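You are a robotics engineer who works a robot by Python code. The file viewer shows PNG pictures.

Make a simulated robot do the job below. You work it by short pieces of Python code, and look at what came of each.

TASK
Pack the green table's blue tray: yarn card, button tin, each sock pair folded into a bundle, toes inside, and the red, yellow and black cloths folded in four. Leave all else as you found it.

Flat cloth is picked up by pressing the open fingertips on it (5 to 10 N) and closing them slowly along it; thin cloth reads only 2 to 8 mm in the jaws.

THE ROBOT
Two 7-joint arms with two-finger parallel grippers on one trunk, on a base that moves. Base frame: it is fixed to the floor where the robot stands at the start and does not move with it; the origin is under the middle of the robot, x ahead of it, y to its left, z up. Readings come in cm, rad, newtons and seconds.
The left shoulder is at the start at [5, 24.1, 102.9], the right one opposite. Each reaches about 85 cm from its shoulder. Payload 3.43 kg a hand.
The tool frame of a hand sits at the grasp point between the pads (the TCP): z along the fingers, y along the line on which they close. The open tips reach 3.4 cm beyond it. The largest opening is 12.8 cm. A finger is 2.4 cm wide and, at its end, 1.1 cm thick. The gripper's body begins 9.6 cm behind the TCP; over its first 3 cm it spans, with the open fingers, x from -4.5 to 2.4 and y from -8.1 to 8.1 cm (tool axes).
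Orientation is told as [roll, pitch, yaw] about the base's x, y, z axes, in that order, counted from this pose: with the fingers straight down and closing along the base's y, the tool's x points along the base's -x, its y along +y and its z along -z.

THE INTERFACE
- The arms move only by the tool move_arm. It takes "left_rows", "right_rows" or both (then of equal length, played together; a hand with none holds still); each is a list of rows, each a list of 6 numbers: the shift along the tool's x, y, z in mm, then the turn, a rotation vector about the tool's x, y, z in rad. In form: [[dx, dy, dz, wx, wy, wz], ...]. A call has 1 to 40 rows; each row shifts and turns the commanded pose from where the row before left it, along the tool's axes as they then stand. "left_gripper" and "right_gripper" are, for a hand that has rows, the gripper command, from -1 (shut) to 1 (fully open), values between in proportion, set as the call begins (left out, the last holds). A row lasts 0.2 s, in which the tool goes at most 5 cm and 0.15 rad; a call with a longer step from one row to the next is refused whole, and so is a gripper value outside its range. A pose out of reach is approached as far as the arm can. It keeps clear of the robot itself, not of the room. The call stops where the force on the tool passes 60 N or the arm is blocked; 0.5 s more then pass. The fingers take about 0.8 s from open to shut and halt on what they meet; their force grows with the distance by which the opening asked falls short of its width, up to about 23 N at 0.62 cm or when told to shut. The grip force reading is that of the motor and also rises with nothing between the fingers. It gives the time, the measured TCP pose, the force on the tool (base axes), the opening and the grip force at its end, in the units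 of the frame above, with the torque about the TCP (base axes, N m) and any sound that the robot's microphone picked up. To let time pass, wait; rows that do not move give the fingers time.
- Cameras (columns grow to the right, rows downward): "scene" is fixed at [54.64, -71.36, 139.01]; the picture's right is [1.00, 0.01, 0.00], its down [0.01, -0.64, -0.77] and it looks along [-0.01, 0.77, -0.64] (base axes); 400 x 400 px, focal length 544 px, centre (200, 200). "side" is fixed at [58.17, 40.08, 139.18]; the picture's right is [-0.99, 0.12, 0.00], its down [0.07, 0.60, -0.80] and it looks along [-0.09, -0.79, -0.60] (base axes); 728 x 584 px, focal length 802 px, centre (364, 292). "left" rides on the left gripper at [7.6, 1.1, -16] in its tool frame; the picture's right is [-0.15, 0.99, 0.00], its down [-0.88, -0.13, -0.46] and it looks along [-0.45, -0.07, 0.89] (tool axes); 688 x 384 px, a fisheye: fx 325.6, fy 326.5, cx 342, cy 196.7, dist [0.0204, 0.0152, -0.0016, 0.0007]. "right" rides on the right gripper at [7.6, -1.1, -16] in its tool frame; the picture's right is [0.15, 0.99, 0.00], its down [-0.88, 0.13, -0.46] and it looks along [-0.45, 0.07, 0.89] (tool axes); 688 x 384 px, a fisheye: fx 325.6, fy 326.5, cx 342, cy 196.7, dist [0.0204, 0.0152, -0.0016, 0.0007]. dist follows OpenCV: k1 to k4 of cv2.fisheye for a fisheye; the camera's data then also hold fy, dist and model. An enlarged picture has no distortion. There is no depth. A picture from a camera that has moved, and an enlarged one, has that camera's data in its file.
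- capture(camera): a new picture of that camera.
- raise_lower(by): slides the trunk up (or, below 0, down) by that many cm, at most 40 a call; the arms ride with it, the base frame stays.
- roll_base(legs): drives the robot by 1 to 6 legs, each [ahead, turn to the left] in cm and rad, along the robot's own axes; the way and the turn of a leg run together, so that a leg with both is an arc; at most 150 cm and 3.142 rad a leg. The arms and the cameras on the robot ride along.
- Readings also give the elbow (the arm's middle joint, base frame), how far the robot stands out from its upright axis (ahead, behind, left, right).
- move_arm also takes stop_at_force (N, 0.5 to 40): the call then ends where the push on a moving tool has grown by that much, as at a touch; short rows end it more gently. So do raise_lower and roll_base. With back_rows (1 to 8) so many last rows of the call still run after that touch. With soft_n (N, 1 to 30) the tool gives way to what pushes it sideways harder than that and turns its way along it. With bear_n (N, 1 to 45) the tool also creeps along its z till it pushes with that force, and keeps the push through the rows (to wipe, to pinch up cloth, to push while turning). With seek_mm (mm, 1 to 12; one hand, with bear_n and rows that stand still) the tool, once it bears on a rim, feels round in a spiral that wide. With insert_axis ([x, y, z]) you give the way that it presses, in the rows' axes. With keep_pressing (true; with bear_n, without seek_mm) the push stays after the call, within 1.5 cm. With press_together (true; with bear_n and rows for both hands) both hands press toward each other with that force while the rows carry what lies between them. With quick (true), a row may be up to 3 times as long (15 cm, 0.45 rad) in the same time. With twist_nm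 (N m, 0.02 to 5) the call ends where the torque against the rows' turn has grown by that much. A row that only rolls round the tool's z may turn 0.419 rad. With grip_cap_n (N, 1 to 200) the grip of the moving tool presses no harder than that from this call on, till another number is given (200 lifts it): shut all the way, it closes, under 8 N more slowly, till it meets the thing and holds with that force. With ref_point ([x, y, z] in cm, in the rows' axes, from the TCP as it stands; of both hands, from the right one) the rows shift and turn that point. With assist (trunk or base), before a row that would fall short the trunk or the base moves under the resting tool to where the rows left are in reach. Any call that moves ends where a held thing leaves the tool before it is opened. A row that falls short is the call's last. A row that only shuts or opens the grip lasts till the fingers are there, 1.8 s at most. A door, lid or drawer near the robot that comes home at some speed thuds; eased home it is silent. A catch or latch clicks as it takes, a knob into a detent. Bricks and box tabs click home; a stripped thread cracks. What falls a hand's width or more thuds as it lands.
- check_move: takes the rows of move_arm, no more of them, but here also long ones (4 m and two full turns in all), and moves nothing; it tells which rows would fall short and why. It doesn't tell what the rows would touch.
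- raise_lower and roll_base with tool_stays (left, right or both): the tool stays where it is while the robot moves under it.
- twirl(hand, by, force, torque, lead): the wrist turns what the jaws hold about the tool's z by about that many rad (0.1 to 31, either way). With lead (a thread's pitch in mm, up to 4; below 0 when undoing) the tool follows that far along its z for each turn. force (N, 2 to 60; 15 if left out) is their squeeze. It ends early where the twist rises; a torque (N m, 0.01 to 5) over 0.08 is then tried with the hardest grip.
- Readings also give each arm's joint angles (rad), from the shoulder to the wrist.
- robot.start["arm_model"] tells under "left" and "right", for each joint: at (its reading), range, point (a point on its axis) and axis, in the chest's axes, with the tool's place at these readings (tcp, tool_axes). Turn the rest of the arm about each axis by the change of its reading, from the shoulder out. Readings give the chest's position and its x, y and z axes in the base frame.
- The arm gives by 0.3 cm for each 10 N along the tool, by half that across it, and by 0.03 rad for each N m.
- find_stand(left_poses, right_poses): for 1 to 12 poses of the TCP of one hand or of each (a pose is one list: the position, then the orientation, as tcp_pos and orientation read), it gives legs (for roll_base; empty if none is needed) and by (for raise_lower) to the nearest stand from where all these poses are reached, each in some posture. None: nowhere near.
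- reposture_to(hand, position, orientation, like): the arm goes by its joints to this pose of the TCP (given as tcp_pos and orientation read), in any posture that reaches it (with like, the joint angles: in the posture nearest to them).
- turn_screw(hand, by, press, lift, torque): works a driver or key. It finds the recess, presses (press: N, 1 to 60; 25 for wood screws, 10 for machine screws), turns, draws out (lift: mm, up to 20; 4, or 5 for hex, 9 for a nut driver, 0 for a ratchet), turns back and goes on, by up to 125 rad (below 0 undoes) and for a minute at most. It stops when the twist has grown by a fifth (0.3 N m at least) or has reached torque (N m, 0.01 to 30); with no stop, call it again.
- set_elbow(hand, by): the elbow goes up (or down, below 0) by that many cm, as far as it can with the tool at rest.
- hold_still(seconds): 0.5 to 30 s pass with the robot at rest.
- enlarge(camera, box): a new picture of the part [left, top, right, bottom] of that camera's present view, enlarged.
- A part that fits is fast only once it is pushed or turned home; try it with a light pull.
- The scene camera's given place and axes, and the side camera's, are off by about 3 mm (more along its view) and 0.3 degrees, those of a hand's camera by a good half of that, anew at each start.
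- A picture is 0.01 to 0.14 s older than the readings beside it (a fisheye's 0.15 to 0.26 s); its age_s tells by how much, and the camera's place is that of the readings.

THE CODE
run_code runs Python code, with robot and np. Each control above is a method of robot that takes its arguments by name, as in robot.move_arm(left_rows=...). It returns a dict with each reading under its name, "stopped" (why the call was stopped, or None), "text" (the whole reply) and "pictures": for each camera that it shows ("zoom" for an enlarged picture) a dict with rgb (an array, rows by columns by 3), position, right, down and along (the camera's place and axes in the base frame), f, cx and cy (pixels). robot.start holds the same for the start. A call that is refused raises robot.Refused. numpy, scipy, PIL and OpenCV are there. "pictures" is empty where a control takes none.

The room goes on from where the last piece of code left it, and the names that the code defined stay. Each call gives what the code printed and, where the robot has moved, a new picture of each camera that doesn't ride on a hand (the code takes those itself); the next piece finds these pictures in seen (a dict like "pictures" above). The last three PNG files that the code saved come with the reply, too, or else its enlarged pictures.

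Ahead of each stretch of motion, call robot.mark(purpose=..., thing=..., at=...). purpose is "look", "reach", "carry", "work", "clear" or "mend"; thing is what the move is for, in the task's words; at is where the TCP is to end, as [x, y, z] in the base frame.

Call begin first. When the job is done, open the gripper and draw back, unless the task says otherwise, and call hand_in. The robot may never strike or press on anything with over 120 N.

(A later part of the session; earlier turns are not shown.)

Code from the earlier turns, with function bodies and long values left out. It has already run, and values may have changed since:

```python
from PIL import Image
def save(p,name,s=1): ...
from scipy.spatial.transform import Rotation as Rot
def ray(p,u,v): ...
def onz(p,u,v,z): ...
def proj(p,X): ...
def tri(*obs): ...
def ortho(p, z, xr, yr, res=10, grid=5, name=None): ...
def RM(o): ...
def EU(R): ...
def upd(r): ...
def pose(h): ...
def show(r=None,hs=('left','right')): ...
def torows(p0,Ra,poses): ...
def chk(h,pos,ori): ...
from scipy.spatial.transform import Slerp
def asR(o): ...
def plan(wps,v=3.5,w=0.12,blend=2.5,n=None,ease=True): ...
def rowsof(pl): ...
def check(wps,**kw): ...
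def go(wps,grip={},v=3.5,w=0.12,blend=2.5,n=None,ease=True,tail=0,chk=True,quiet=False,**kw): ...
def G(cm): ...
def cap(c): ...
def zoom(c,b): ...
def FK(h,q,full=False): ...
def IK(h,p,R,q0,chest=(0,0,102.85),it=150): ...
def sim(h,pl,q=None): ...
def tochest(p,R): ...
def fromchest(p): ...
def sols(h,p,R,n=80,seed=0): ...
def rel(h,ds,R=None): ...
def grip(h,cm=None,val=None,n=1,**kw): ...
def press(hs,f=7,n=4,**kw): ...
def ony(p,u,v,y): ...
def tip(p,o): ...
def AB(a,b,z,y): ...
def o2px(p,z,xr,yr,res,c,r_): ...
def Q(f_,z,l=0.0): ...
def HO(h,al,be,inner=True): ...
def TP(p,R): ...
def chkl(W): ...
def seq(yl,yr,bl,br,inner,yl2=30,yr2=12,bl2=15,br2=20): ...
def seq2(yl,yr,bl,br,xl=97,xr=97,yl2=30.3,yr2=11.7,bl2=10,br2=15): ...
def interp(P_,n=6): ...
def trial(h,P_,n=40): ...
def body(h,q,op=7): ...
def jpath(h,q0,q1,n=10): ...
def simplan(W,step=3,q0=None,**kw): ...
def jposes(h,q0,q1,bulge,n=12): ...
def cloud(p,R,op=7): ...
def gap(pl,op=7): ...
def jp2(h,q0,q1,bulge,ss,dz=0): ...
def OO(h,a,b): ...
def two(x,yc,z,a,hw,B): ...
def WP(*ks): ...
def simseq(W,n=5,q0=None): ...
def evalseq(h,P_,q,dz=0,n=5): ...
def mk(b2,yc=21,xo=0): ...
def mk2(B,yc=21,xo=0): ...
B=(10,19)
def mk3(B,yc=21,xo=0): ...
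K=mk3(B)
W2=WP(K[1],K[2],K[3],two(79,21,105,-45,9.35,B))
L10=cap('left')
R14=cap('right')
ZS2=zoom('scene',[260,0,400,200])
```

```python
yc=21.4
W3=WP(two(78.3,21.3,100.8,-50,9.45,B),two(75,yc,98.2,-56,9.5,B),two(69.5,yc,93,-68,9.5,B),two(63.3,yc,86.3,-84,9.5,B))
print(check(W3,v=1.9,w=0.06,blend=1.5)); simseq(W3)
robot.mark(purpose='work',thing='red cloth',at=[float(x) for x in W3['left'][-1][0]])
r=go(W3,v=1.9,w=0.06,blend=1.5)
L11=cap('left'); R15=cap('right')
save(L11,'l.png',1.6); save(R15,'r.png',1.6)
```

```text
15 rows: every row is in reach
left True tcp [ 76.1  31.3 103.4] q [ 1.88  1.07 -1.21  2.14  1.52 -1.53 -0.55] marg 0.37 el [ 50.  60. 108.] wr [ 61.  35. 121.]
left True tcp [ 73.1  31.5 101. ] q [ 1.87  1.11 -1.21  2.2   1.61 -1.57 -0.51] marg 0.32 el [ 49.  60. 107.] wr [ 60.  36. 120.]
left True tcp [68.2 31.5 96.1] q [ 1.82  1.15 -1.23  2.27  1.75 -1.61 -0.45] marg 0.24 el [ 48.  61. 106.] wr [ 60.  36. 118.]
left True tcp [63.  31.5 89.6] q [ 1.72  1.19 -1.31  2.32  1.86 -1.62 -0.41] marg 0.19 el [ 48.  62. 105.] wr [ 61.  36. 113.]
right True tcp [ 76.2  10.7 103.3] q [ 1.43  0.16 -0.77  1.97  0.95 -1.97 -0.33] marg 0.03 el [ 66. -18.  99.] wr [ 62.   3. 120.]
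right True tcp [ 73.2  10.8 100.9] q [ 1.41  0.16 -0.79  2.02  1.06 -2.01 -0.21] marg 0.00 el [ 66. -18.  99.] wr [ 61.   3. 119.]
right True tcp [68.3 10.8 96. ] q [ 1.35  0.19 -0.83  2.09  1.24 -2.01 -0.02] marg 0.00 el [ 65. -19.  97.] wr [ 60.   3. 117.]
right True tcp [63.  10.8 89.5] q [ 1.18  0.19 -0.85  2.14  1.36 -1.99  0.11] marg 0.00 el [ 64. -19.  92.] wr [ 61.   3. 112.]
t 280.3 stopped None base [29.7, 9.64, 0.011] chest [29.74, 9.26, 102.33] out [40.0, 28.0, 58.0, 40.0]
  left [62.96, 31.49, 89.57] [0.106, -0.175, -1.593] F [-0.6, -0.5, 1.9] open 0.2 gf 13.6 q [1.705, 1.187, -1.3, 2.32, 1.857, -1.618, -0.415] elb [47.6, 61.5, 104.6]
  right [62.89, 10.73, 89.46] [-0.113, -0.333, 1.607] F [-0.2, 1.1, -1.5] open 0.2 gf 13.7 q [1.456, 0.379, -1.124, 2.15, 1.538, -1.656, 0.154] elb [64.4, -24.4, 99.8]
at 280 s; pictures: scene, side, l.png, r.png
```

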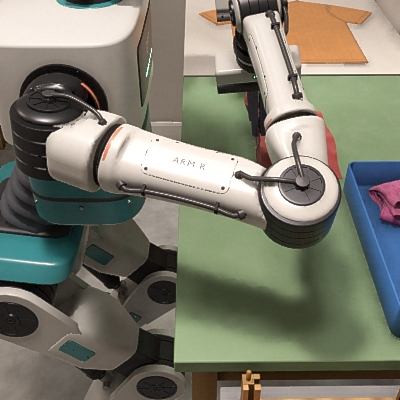

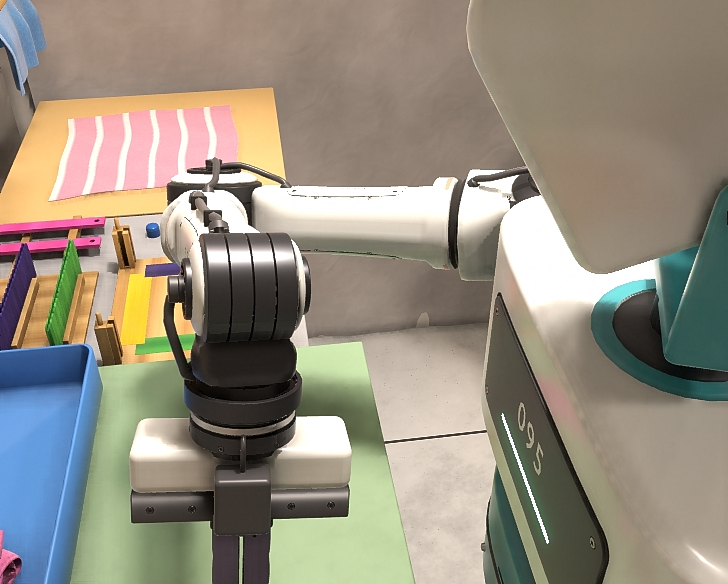

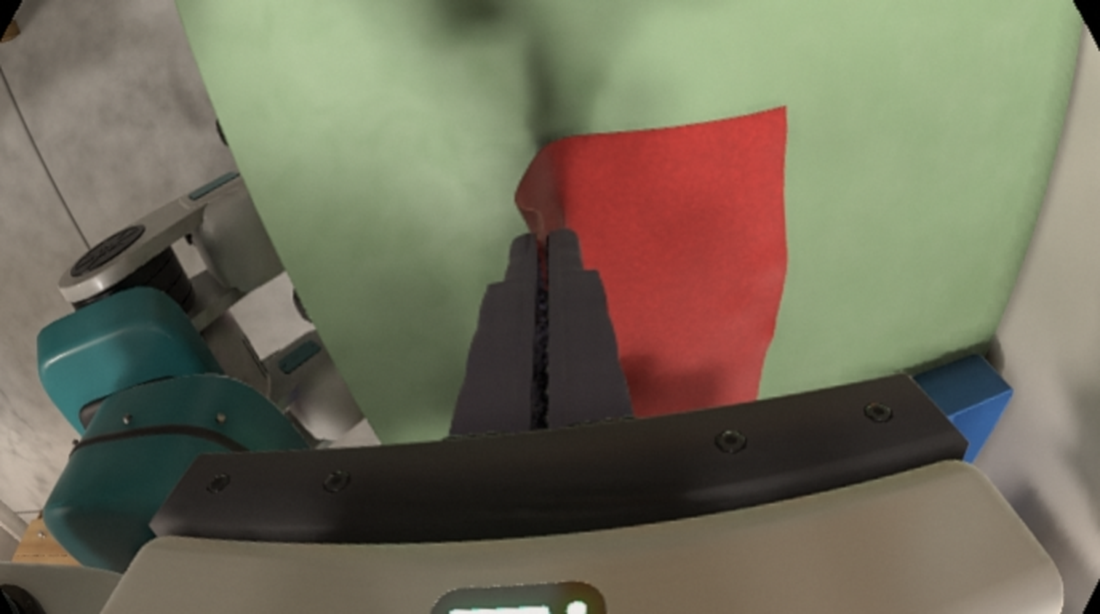

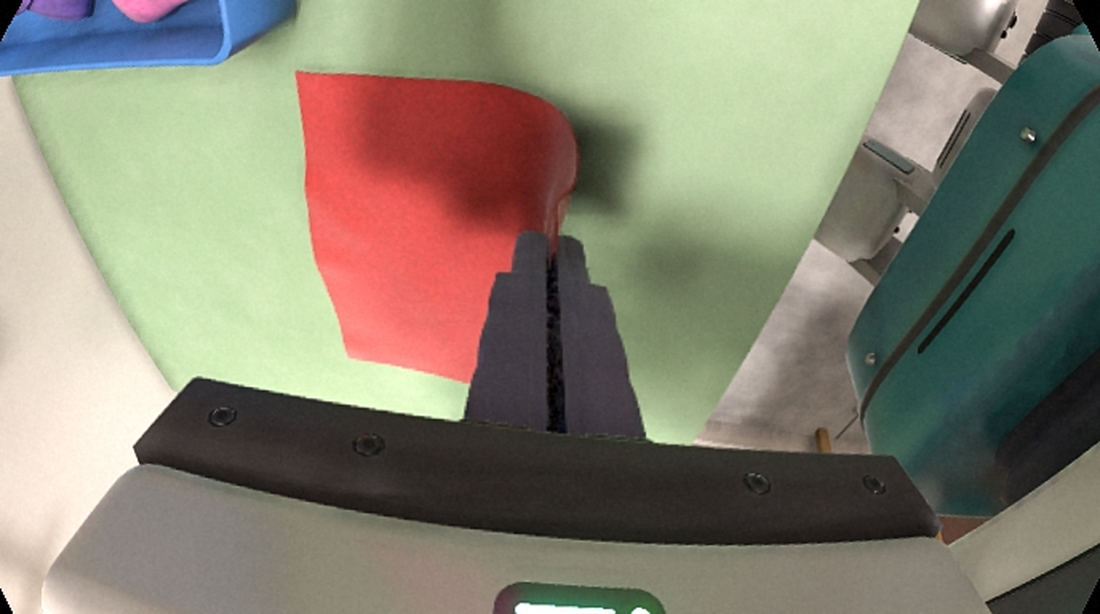

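```python
a=ortho(L11,78.15,(55,85),(4,38),res=18,grid=2); b=ortho(R15,78.15,(55,85),(4,38),res=18,grid=2)
Image.fromarray(np.hstack([a,b])).save('o1.png')
print(onz(L11,787/1.6,106/1.6,78.2),onz(R15,296/1.6,71/1.6,78.2),onz(R15,348/1.6,357/1.6,78.2),tri((L11,787/1.6,106/1.6),(R15,348/1.6,357/1.6)))
```

```text
[78.44 33.56 78.2 ] [78.87  8.65 78.2 ] [78.67 33.08 78.2 ] (array([78.75, 33.44, 77.89]), [0.1, 0.1])
at 280 s; pictures: o1.png
```

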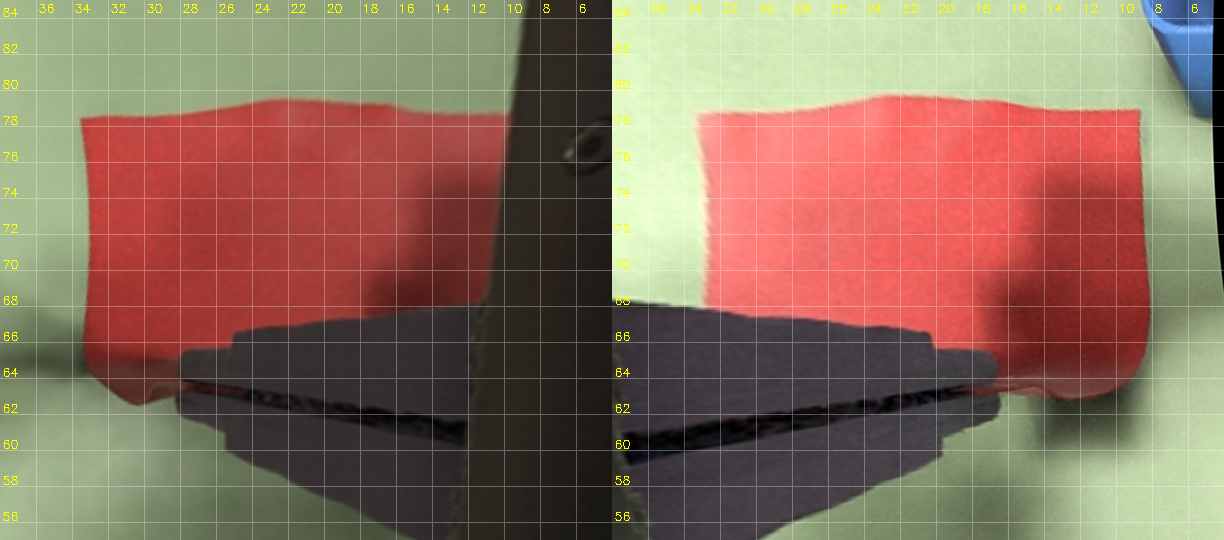

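```python
yc=21.45
W4=WP(two(68,yc,85.3,-97,9.55,B),two(72.5,yc,83,-110,9.6,B),two(76.0,yc,79.9,-120,9.6,B))
print(check(W4,v=1.7,w=0.07,blend=1.2)); simseq(W4)
robot.mark(purpose='work',thing='red cloth',at=[float(x) for x in W4['left'][-1][0]])
r=go(W4,v=1.7,w=0.07,blend=1.2)
L12=cap('left'); R16=cap('right')
save(L12,'l.png',1.6); save(R16,'r.png',1.6)
a=ortho(L12,78.15,(60,88),(4,38),res=18,grid=2); b=ortho(R16,78.15,(60,88),(4,38),res=18,grid=2)
Image.fromarray(np.hstack([a,b])).save('o1.png')
```

```text
12 rows: every row is in reach
left True tcp [68.4 31.6 88.6] q [ 1.66  0.99 -1.37  1.93  1.92 -1.73 -0.56] marg 0.19 el [ 53.  58. 104.] wr [ 71.  36. 112.]
left True tcp [73.6 31.6 86.1] q [ 1.6   0.77 -1.44  1.5   1.96 -1.85 -0.74] marg 0.15 el [ 58.  54. 103.] wr [ 82.  36. 108.]
left True tcp [77.7 31.6 82.8] q [ 1.55  0.55 -1.5   1.05  1.96 -1.97 -0.94] marg 0.04 el [ 62.  48. 102.] wr [ 89.  36. 103.]
right True tcp [68.4 10.8 88.5] q [ 1.41  0.35 -1.11  1.79  1.68 -1.68 -0.11] marg 0.33 el [ 64. -24.  98.] wr [ 71.   3. 111.]
right True tcp [73.6 10.7 86. ] q [ 1.39  0.25 -1.13  1.36  1.77 -1.76 -0.35] marg 0.25 el [ 65. -20.  98.] wr [ 81.   3. 107.]
right True tcp [77.6 10.7 82.7] q [ 1.39  0.09 -1.17  0.89  1.8  -1.85 -0.6 ] marg 0.16 el [ 66. -16.  97.] wr [ 89.   3. 102.]
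t 283.3 stopped None base [29.7, 9.64, 0.011] chest [29.74, 9.25, 102.22] out [65.0, 28.0, 45.0, 32.0]
  left [77.74, 31.73, 82.89] [-0.524, -0.152, -1.477] F [-1.9, -0.3, 0.5] open 0.2 gf 13.6 q [1.59, 0.559, -1.578, 1.058, 2.009, -1.932, -0.942] elb [61.8, 48.3, 102.7]
  right [77.59, 10.84, 82.73] [0.553, -0.283, 1.4] F [1.2, 0.6, -3.3] open 0.2 gf 13.9 q [1.393, 0.082, -1.168, 0.883, 1.805, -1.852, -0.597] elb [65.6, -15.3, 97.5]
at 283 s; pictures: scene, side, l.png, r.png, o1.png
```

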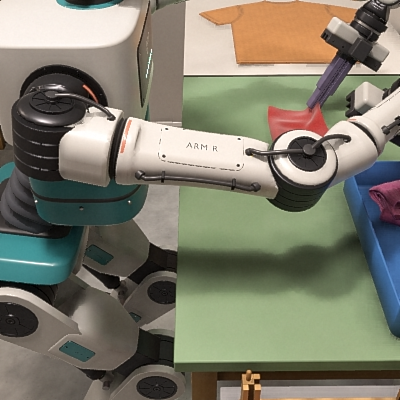

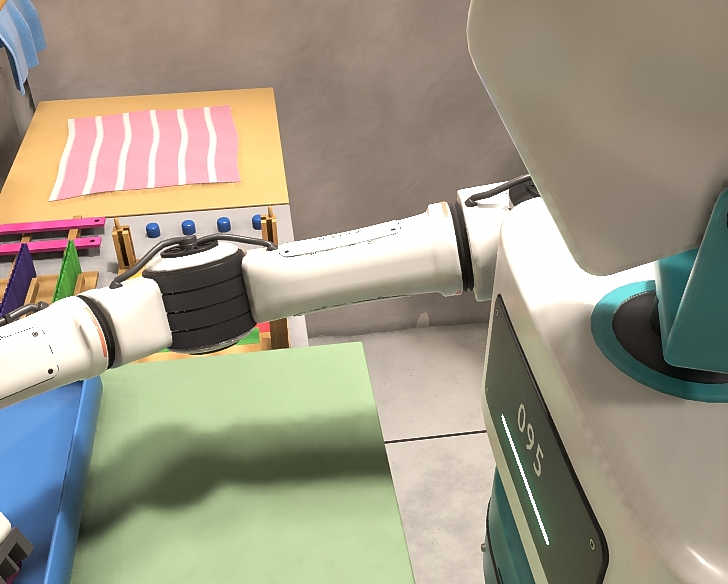

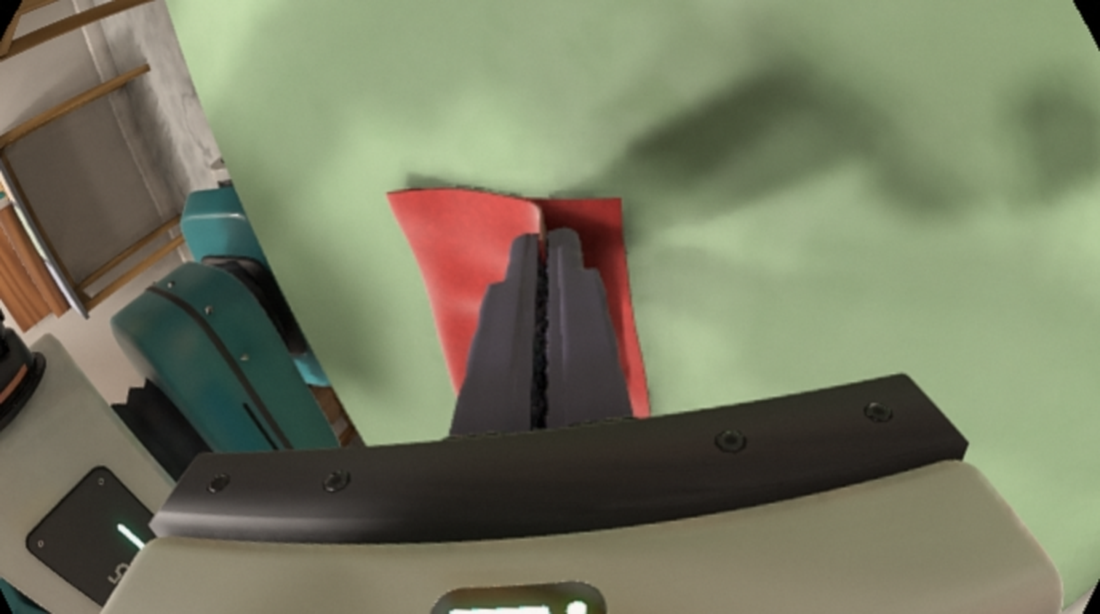

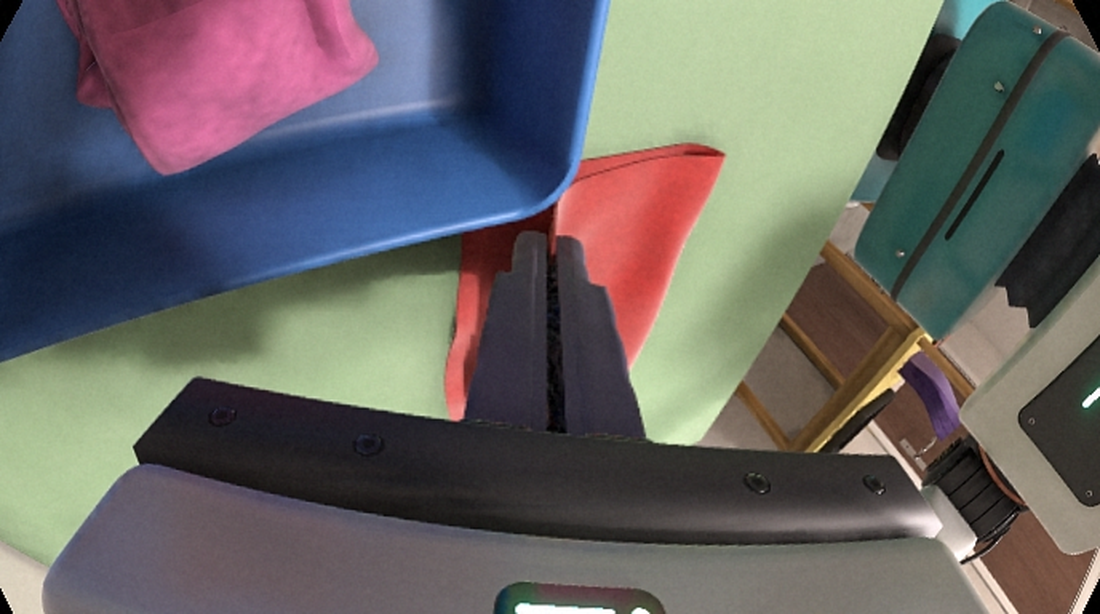

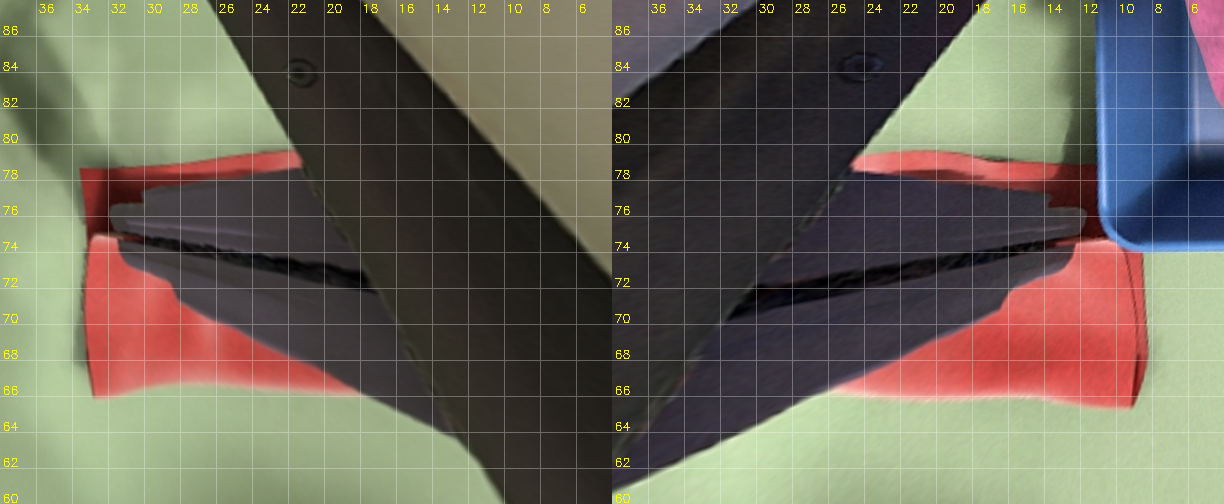

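```python
def back(h,s,dw=(0,0,0)):
    p,R=pose(h); return (p-s*R[:,2]+np.array(dw),R)
def lean(yaw,a): # fingers lean so that the wrist goes toward -y by a deg
    return Rot.from_euler('x',a,degrees=True).as_matrix()@RM([0,0,yaw])
for yaw in (0.0,np.pi-0.01):
    Wr={'right':[back('right',4,(0.5,0,0)),(np.array([72.7,21.2,88]),RM([0,0,yaw])),(np.array([72.7,21.2,82]),RM([0,0,yaw])),(np.array([74,20,100]),RM([0,0,yaw])),(np.array([88,-8,100]),RM([0,0,yaw])),TP([88,-12,89],lean(yaw,10)),TP([88,-20,80.3],lean(yaw,32))]}
    simseq(Wr); print(chkl(Wr))
print(lean(0,30)[:,2])
```

```text
right True tcp [80.   9.5 86. ] q [ 1.49  0.02 -1.16  0.68  1.81 -1.93 -0.7 ] marg 0.07 el [ 66. -14. 100.] wr [ 91.   2. 105.]
right True tcp [72.7 21.2 88. ] q [ 1.68 -0.18 -1.38  1.17  1.6  -1.77  1.37] marg 0.07 el [ 65.  -7. 106.] wr [ 73.  21. 112.]
right True tcp [72.7 21.2 82. ] q [ 1.57 -0.16 -1.46  1.22  1.54 -1.68  1.38] marg 0.22 el [ 65.  -8. 103.] wr [ 73.  21. 106.]
right True tcp [ 74.  20. 100.] q [ 1.9  -0.24 -1.26  0.91  1.69 -1.94  1.23] marg 0.06 el [ 63.  -6. 112.] wr [ 74.  20. 124.]
right True tcp [ 88.  -8. 100.] q [ 1.86  0.28 -1.33  0.81  1.56 -1.99  0.57] marg 0.01 el [ 64. -21. 111.] wr [ 88.  -8. 124.]
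right True tcp [ 88.  -12.6  92.3] q [ 1.67  0.54 -1.26  1.05  1.62 -1.83  0.56] marg 0.01 el [ 62. -29. 105.] wr [ 88. -17. 116.]
right True tcp [ 88.  -21.8  83.2] q [ 1.39  0.77 -1.12  0.91  1.83 -1.67  0.16] marg 0.17 el [ 58. -35.  99.] wr [ 88. -34. 103.]
every row is in reach
right True tcp [80.   9.5 86. ] q [ 1.49  0.02 -1.16  0.68  1.81 -1.93 -0.7 ] marg 0.07 el [ 66. -14. 100.] wr [ 91.   2. 105.]
right True tcp [72.7 21.2 88. ] q [ 1.62 -0.19 -1.31  1.17  1.52 -1.82 -1.76] marg 0.05 el [ 65.  -7. 104.] wr [ 73.  21. 112.]
right True tcp [72.7 21.2 82. ] q [ 1.52 -0.17 -1.39  1.22  1.45 -1.73 -1.75] marg 0.18 el [ 65.  -8. 101.] wr [ 73.  21. 106.]
right True tcp [ 74.  20. 100.] q [ 1.86 -0.25 -1.18  0.91  1.61 -1.99 -1.9 ] marg 0.02 el [ 63.  -5. 111.] wr [ 74.  20. 124.]
right True tcp [ 88.  -8. 100.] q [ 1.85  0.27 -1.31  0.81  1.55 -2.   -2.56] marg 0.00 el [ 64. -21. 111.] wr [ 88.  -8. 124.]
right True tcp [ 88.  -12.6  92.3] q [ 1.66  0.54 -1.25  1.05  1.61 -1.84 -2.57] marg 0.01 el [ 62. -29. 105.] wr [ 88. -17. 116.]
right True tcp [ 88.  -21.8  83.2] q [ 1.38  0.77 -1.11  0.91  1.82 -1.67 -2.97] marg 0.03 el [ 58. -35.  99.] wr [ 88. -34. 103.]
every row is in reach
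[ 0.    0.5  -0.87]
at 283 s; pictures: scene, side
```

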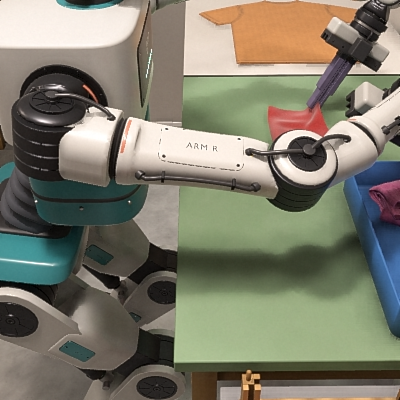

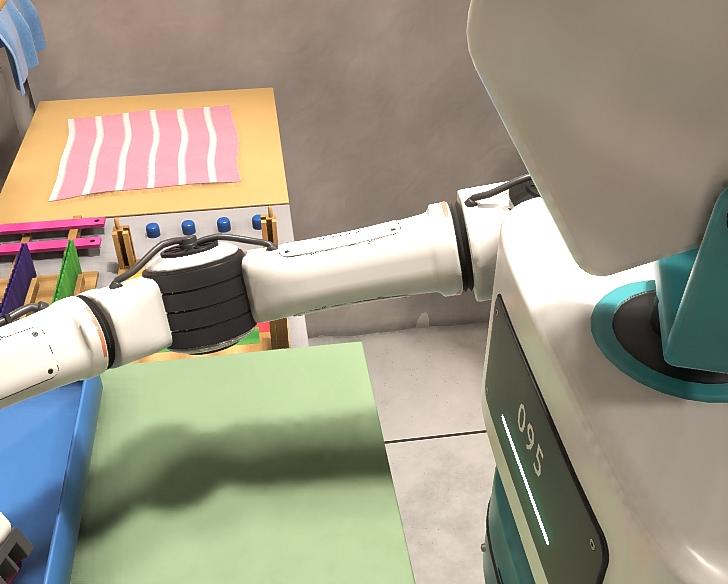

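```python
robot.mark(purpose='clear',thing='red cloth',at=[float(x) for x in back('left',3.5,(0.9,0,0))[0]])
def release2(op=2.4,s=3.3,fw=0.9):
    a={}
    for h in('left','right'):
        p,R=pose(h); st=(back(h,s,(fw,0,0))[0]-p)
        a[h+'_rows']=[[0.]*6]*2+rel(h,[st*f for f in(0.1,0.2,0.3,0.4)]); a[h+'_gripper']=G(op)
    r=upd(robot.move_arm(**a,grip_cap_n=200)); show(r); return r
release2()
L13=cap('left'); R17=cap('right')
a=ortho(L13,78.3,(60,88),(4,38),res=18,grid=2); b=ortho(R17,78.3,(60,88),(4,38),res=18,grid=2)
save(L13,'l.png',1.6); save(R17,'r.png',1.6); Image.fromarray(np.hstack([a,b])).save('o1.png')
```

```text
t 285.6 stopped None base [29.7, 9.64, 0.011] chest [29.74, 9.25, 102.21] out [68.0, 28.0, 42.0, 30.0]
  left [80.26, 32.23, 85.72] [-0.525, -0.152, -1.484] F [-1.5, -0.7, 0.6] open 2.41 gf 0.1 q [1.665, 0.452, -1.644, 0.833, 2.039, -2.004, -1.063] elb [63.1, 45.4, 104.8]
  right [80.1, 9.74, 85.43] [0.553, -0.283, 1.4] F [-1.2, 0.2, -4.6] open 2.41 gf 0.1 q [1.482, 0.012, -1.157, 0.66, 1.796, -1.929, -0.712] elb [65.9, -13.1, 100.2]
at 286 s; pictures: scene, side, l.png, r.png, o1.png
```

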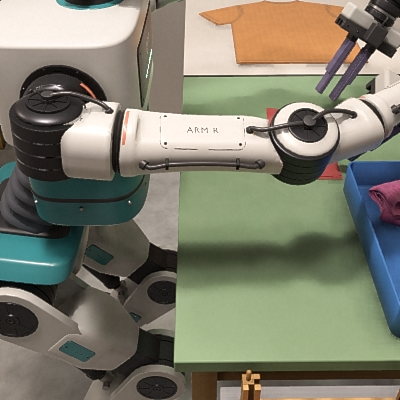

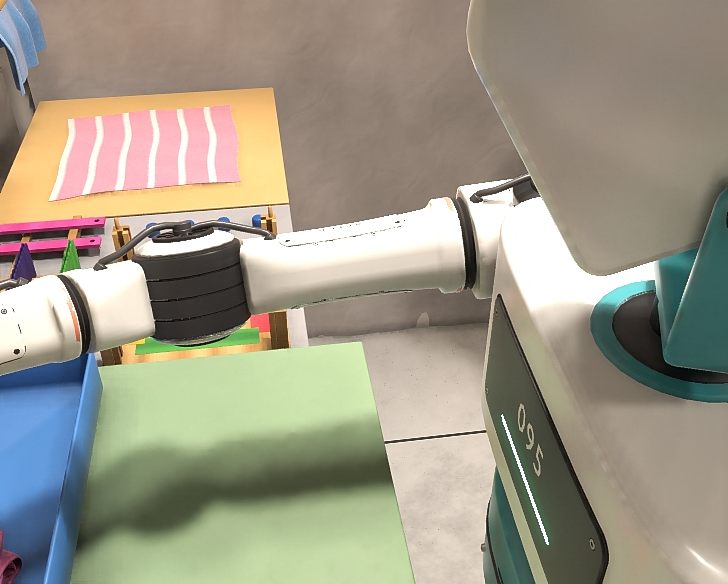

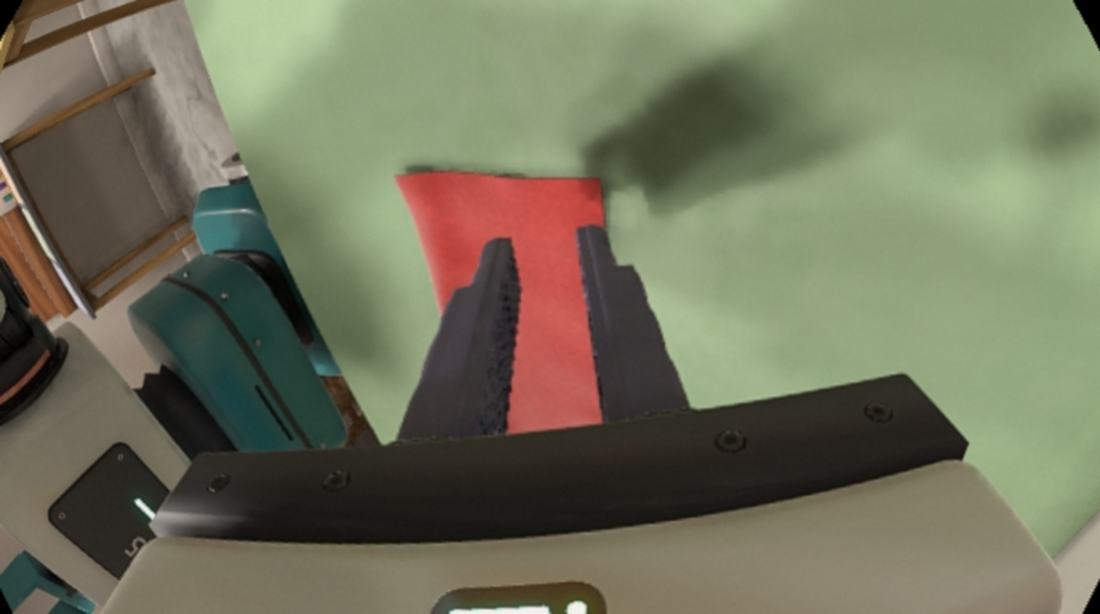

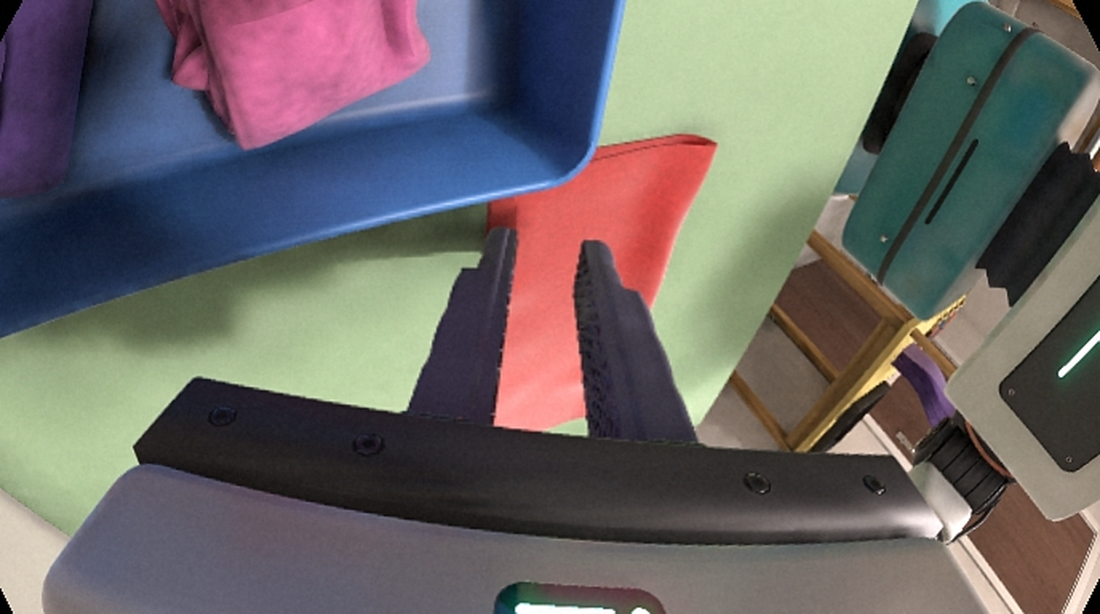

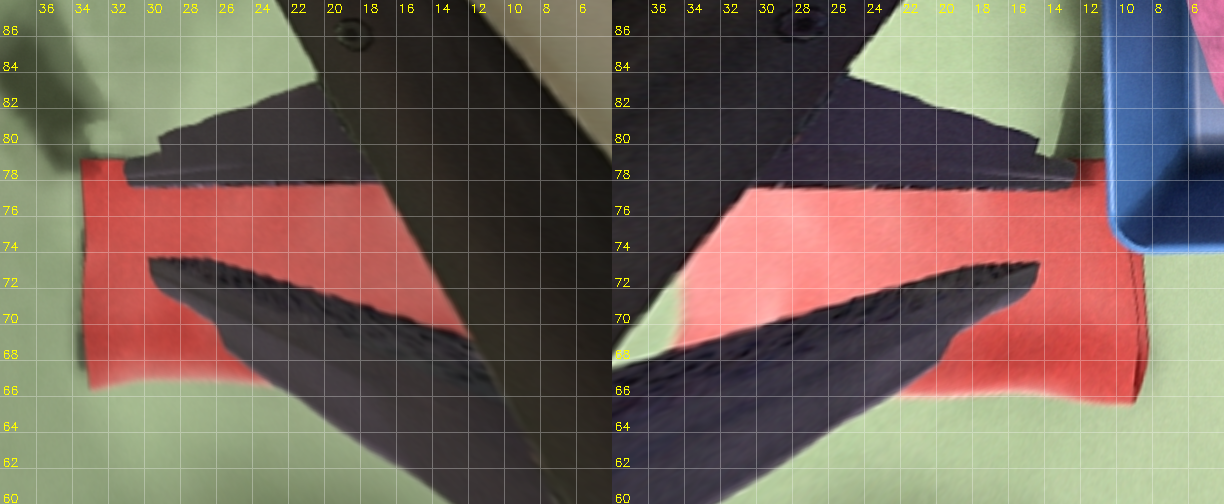

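```python
PO=TP([76,43,89],OO('left',-85,22))
W5={'left':[(np.array([79,38,89.5]),OO('left',-105,15)),PO],'right':[(np.array([77,14,88]),Slerp([0,1],Rot.from_matrix([pose('right')[1],RM([0,0,0])]))(0.42).as_matrix()),(np.array([73.0,21.2,86.5]),RM([0,0,0]))]}
print(gap(plan(W5,v=2.5,w=0.13),5)); print(check(W5,v=2.5,w=0.13))
pl=plan(W5,v=2.5,w=0.13); print([round(cloud(*x,5)[:,2].min(),1) for x in pl['right']])
robot.mark(purpose='reach',thing='red cloth',at=[73.0,21.2,86.5])
r=go(W5,grip={'right':G(5),'left':G(6)},v=2.5,w=0.13)
L14=cap('left'); R18=cap('right')
a=ortho(L14,78.3,(60,88),(4,38),res=18,grid=2); b=ortho(R18,78.3,(60,88),(4,38),res=18,grid=2)
save(L14,'l.png',1.6); save(R18,'r.png',1.6); Image.fromarray(np.hstack([a,b])).save('o1.png')
```

```text
[18.45 18.18 17.82 17.49 17.21 16.83 16.38 15.92 15.61 15.35 15.14 14.89 14.82 14.59 14.4 ]
15 rows: every row is in reach
[np.float64(81.2), np.float64(81.5), np.float64(82.0), np.float64(82.5), np.float64(83.0), np.float64(83.4), np.float64(83.6), np.float64(83.5), np.float64(83.4), np.float64(83.3), np.float64(83.3), np.float64(83.2), np.float64(83.1), np.float64(83.1), np.float64(83.1)]
t 289.0 stopped None base [29.7, 9.64, 0.011] chest [29.75, 9.26, 102.27] out [52.0, 28.0, 58.0, 30.0]
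  left [75.68, 44.36, 92.14] [0.091, -0.386, -1.599] F [0.1, -0.6, 1.5] open 6.02 gf 0.0 q [1.775, 1.225, -1.464, 1.595, 1.977, -1.637, -1.143] elb [46.4, 62.0, 105.0]
  right [72.98, 21.23, 86.41] [0.005, -0.002, 0.004] F [0.5, -2.5, -3.9] open 5.0 gf 0.1 q [1.639, -0.171, -1.393, 1.182, 1.569, -1.745, 1.363] elb [65.0, -7.4, 104.7]
at 289 s; pictures: scene, side, l.png, r.png, o1.png
```

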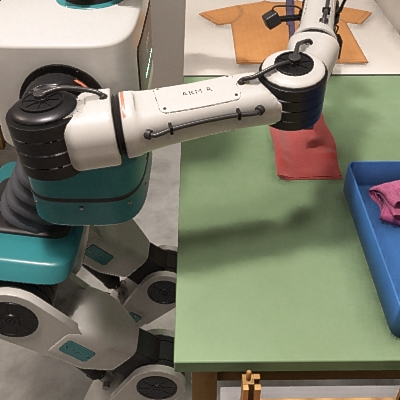

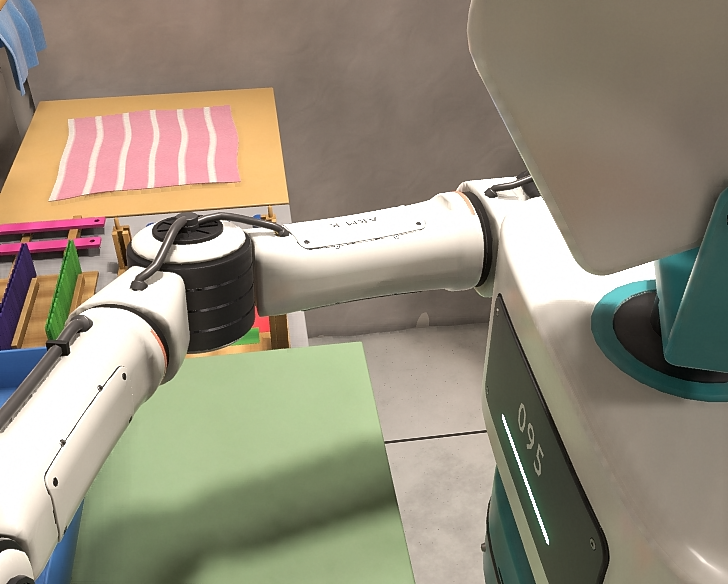

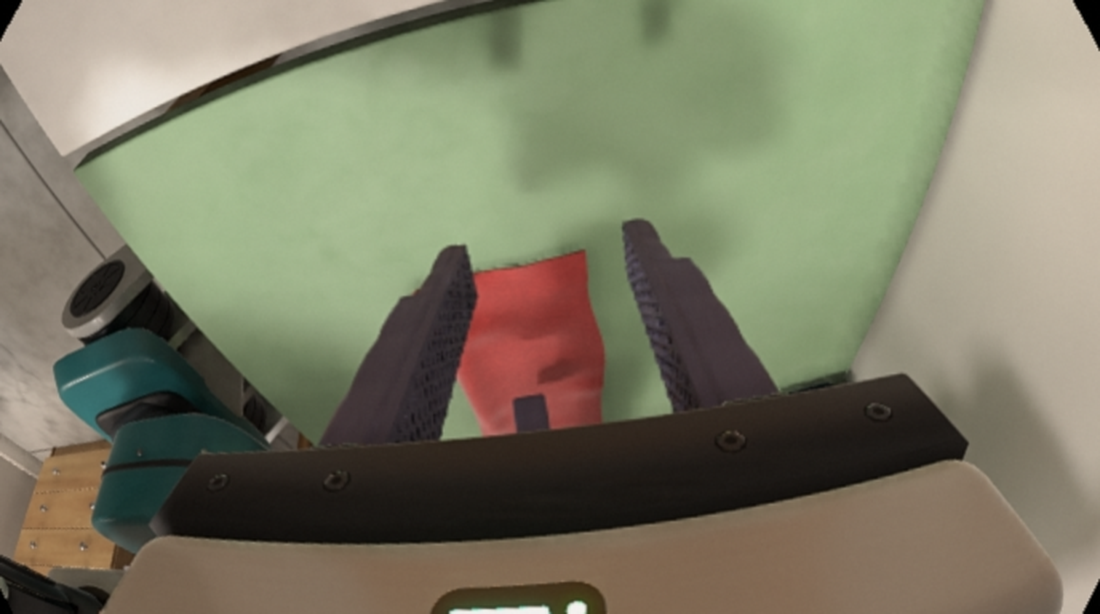

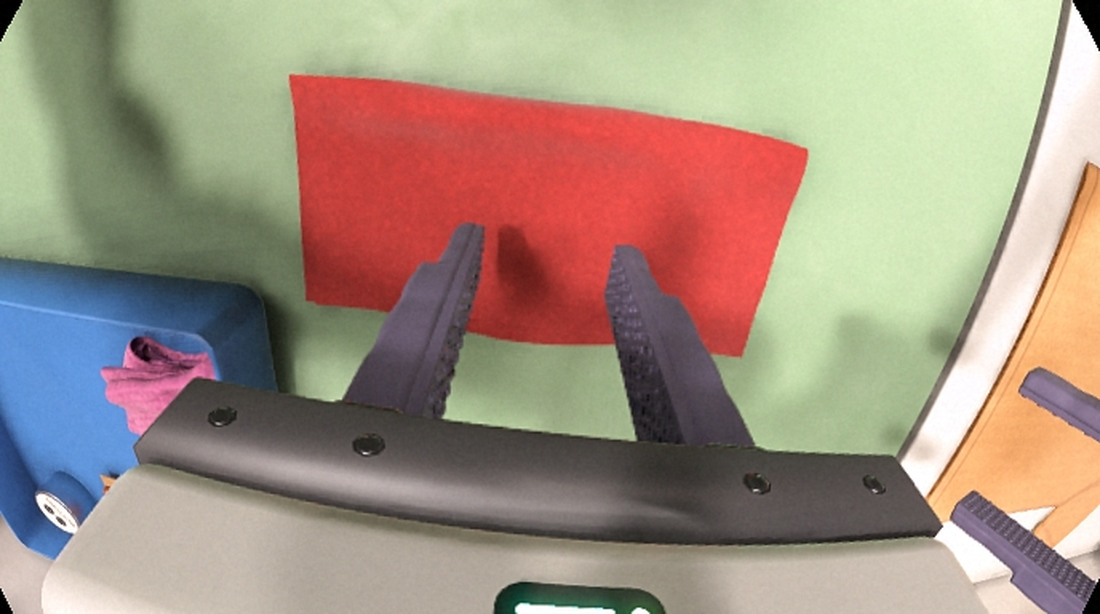

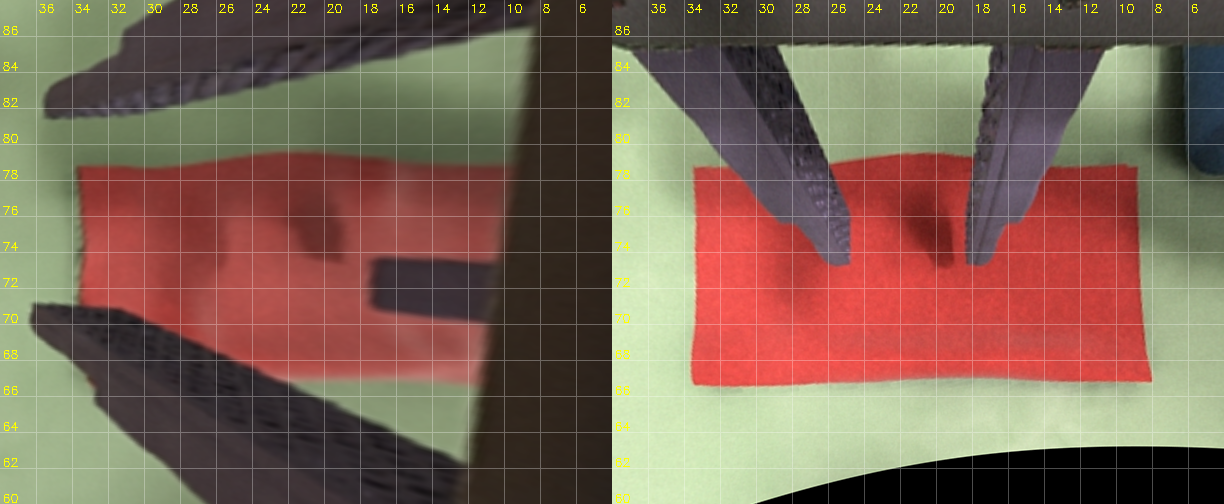

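```python
robot.mark(purpose='reach',thing='red cloth',at=[72.9,21.1,81.7])
go({'right':[([72.9,21.1,82.1],[0,0,0])]},v=1.8)
press('right',8,5,keep_pressing=True)
press('right',8,2,right_gripper=-1,grip_cap_n=7)
L15=cap('left'); R19=cap('right')
save(L15,'l.png',1.6); save(R19,'r.png',1.6)
```

```text
t 290.4 stopped None base [29.7, 9.64, 0.011] chest [29.74, 9.26, 102.27] out [52.0, 28.0, 58.0, 30.0]
  right [72.87, 21.11, 82.11] [-0.003, 0.0, 0.003] F [1.7, -1.6, -3.2] open 5.0 gf 0.1 q [1.562, -0.162, -1.442, 1.211, 1.515, -1.693, 1.374] elb [65.1, -7.6, 102.3]
t 291.6 stopped None base [29.7, 9.64, 0.011] chest [29.67, 9.23, 102.27] out [52.0, 28.0, 58.0, 30.0]
  right [72.86, 21.14, 81.59] [-0.002, -0.003, 0.002] F [-1.4, -5.5, 9.9] open 5.0 gf 0.1 q [1.55, -0.161, -1.447, 1.213, 1.504, -1.684, 1.374] elb [65.1, -7.7, 101.9]
t 296.7 stopped None base [29.7, 9.64, 0.011] chest [29.69, 9.26, 102.27] out [52.0, 28.0, 58.0, 30.0]
  right [72.89, 21.2, 81.59] [0.003, -0.005, -0.002] F [2.9, -2.1, 9.0] open 0.24 gf 17.5 q [1.546, -0.159, -1.442, 1.218, 1.499, -1.684, 1.381] elb [65.2, -7.7, 101.8]
at 297 s; pictures: scene, side, l.png, r.png
```

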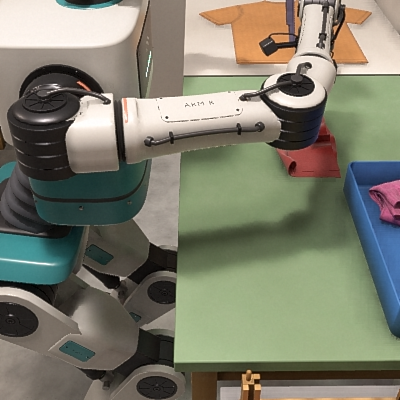

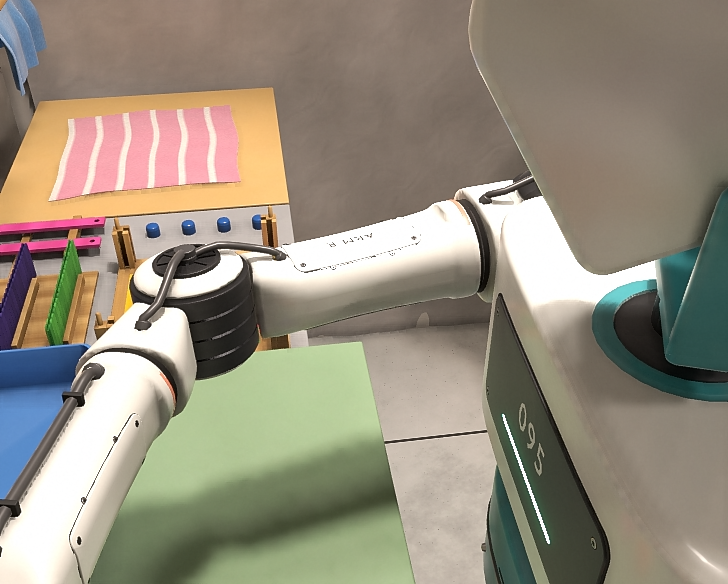

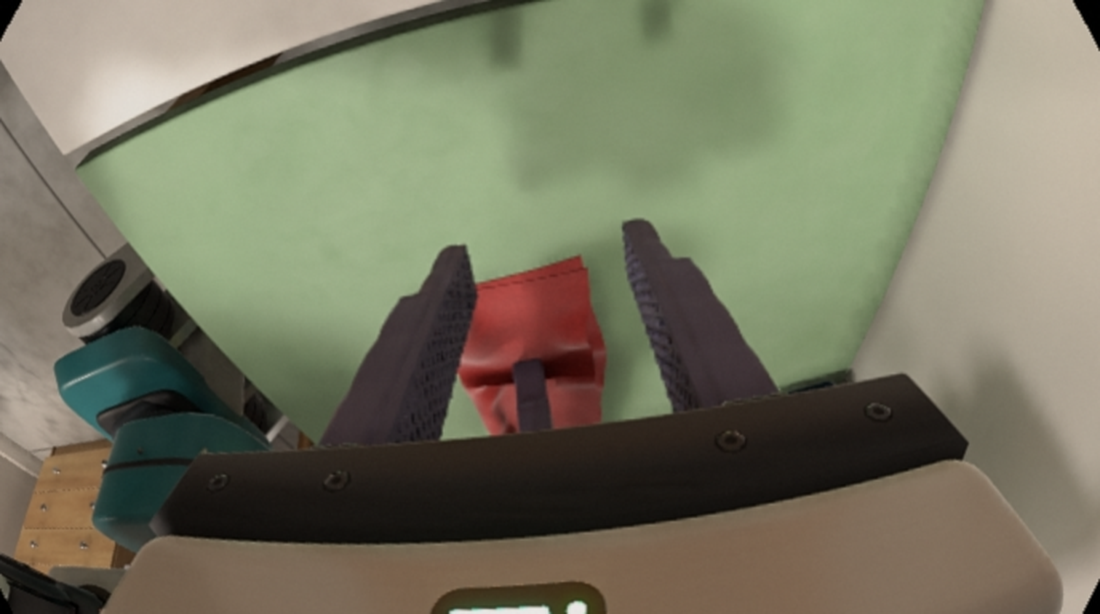

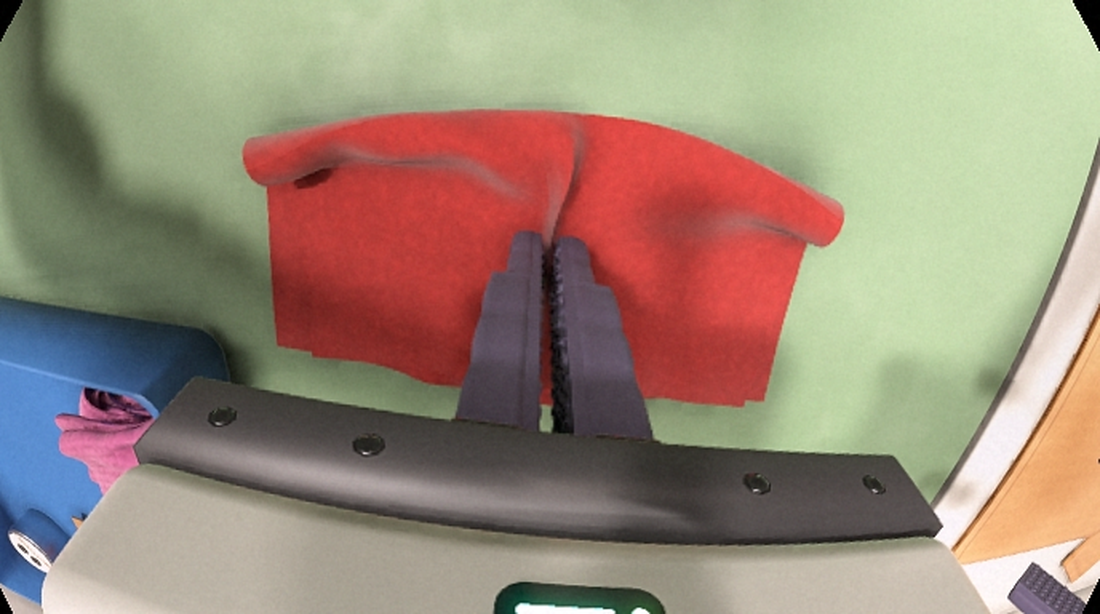

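```python
ZA=zoom('left',[270,140,410,280]); ZB2=zoom('right',[140,50,540,290]); ZS2=zoom('scene',[260,110,360,210])
save(ZA,'za.png',1.3); save(ZS2,'zb.png',2)
a=ortho(L15,78.3,(62,84),(4,38),res=18,grid=2); b=ortho(ZB2,78.3,(62,84),(4,38),res=18,grid=2)
Image.fromarray(np.hstack([a,b])).save('o1.png')
```

```text
at 297 s; pictures: za.png, zb.png, o1.png
```

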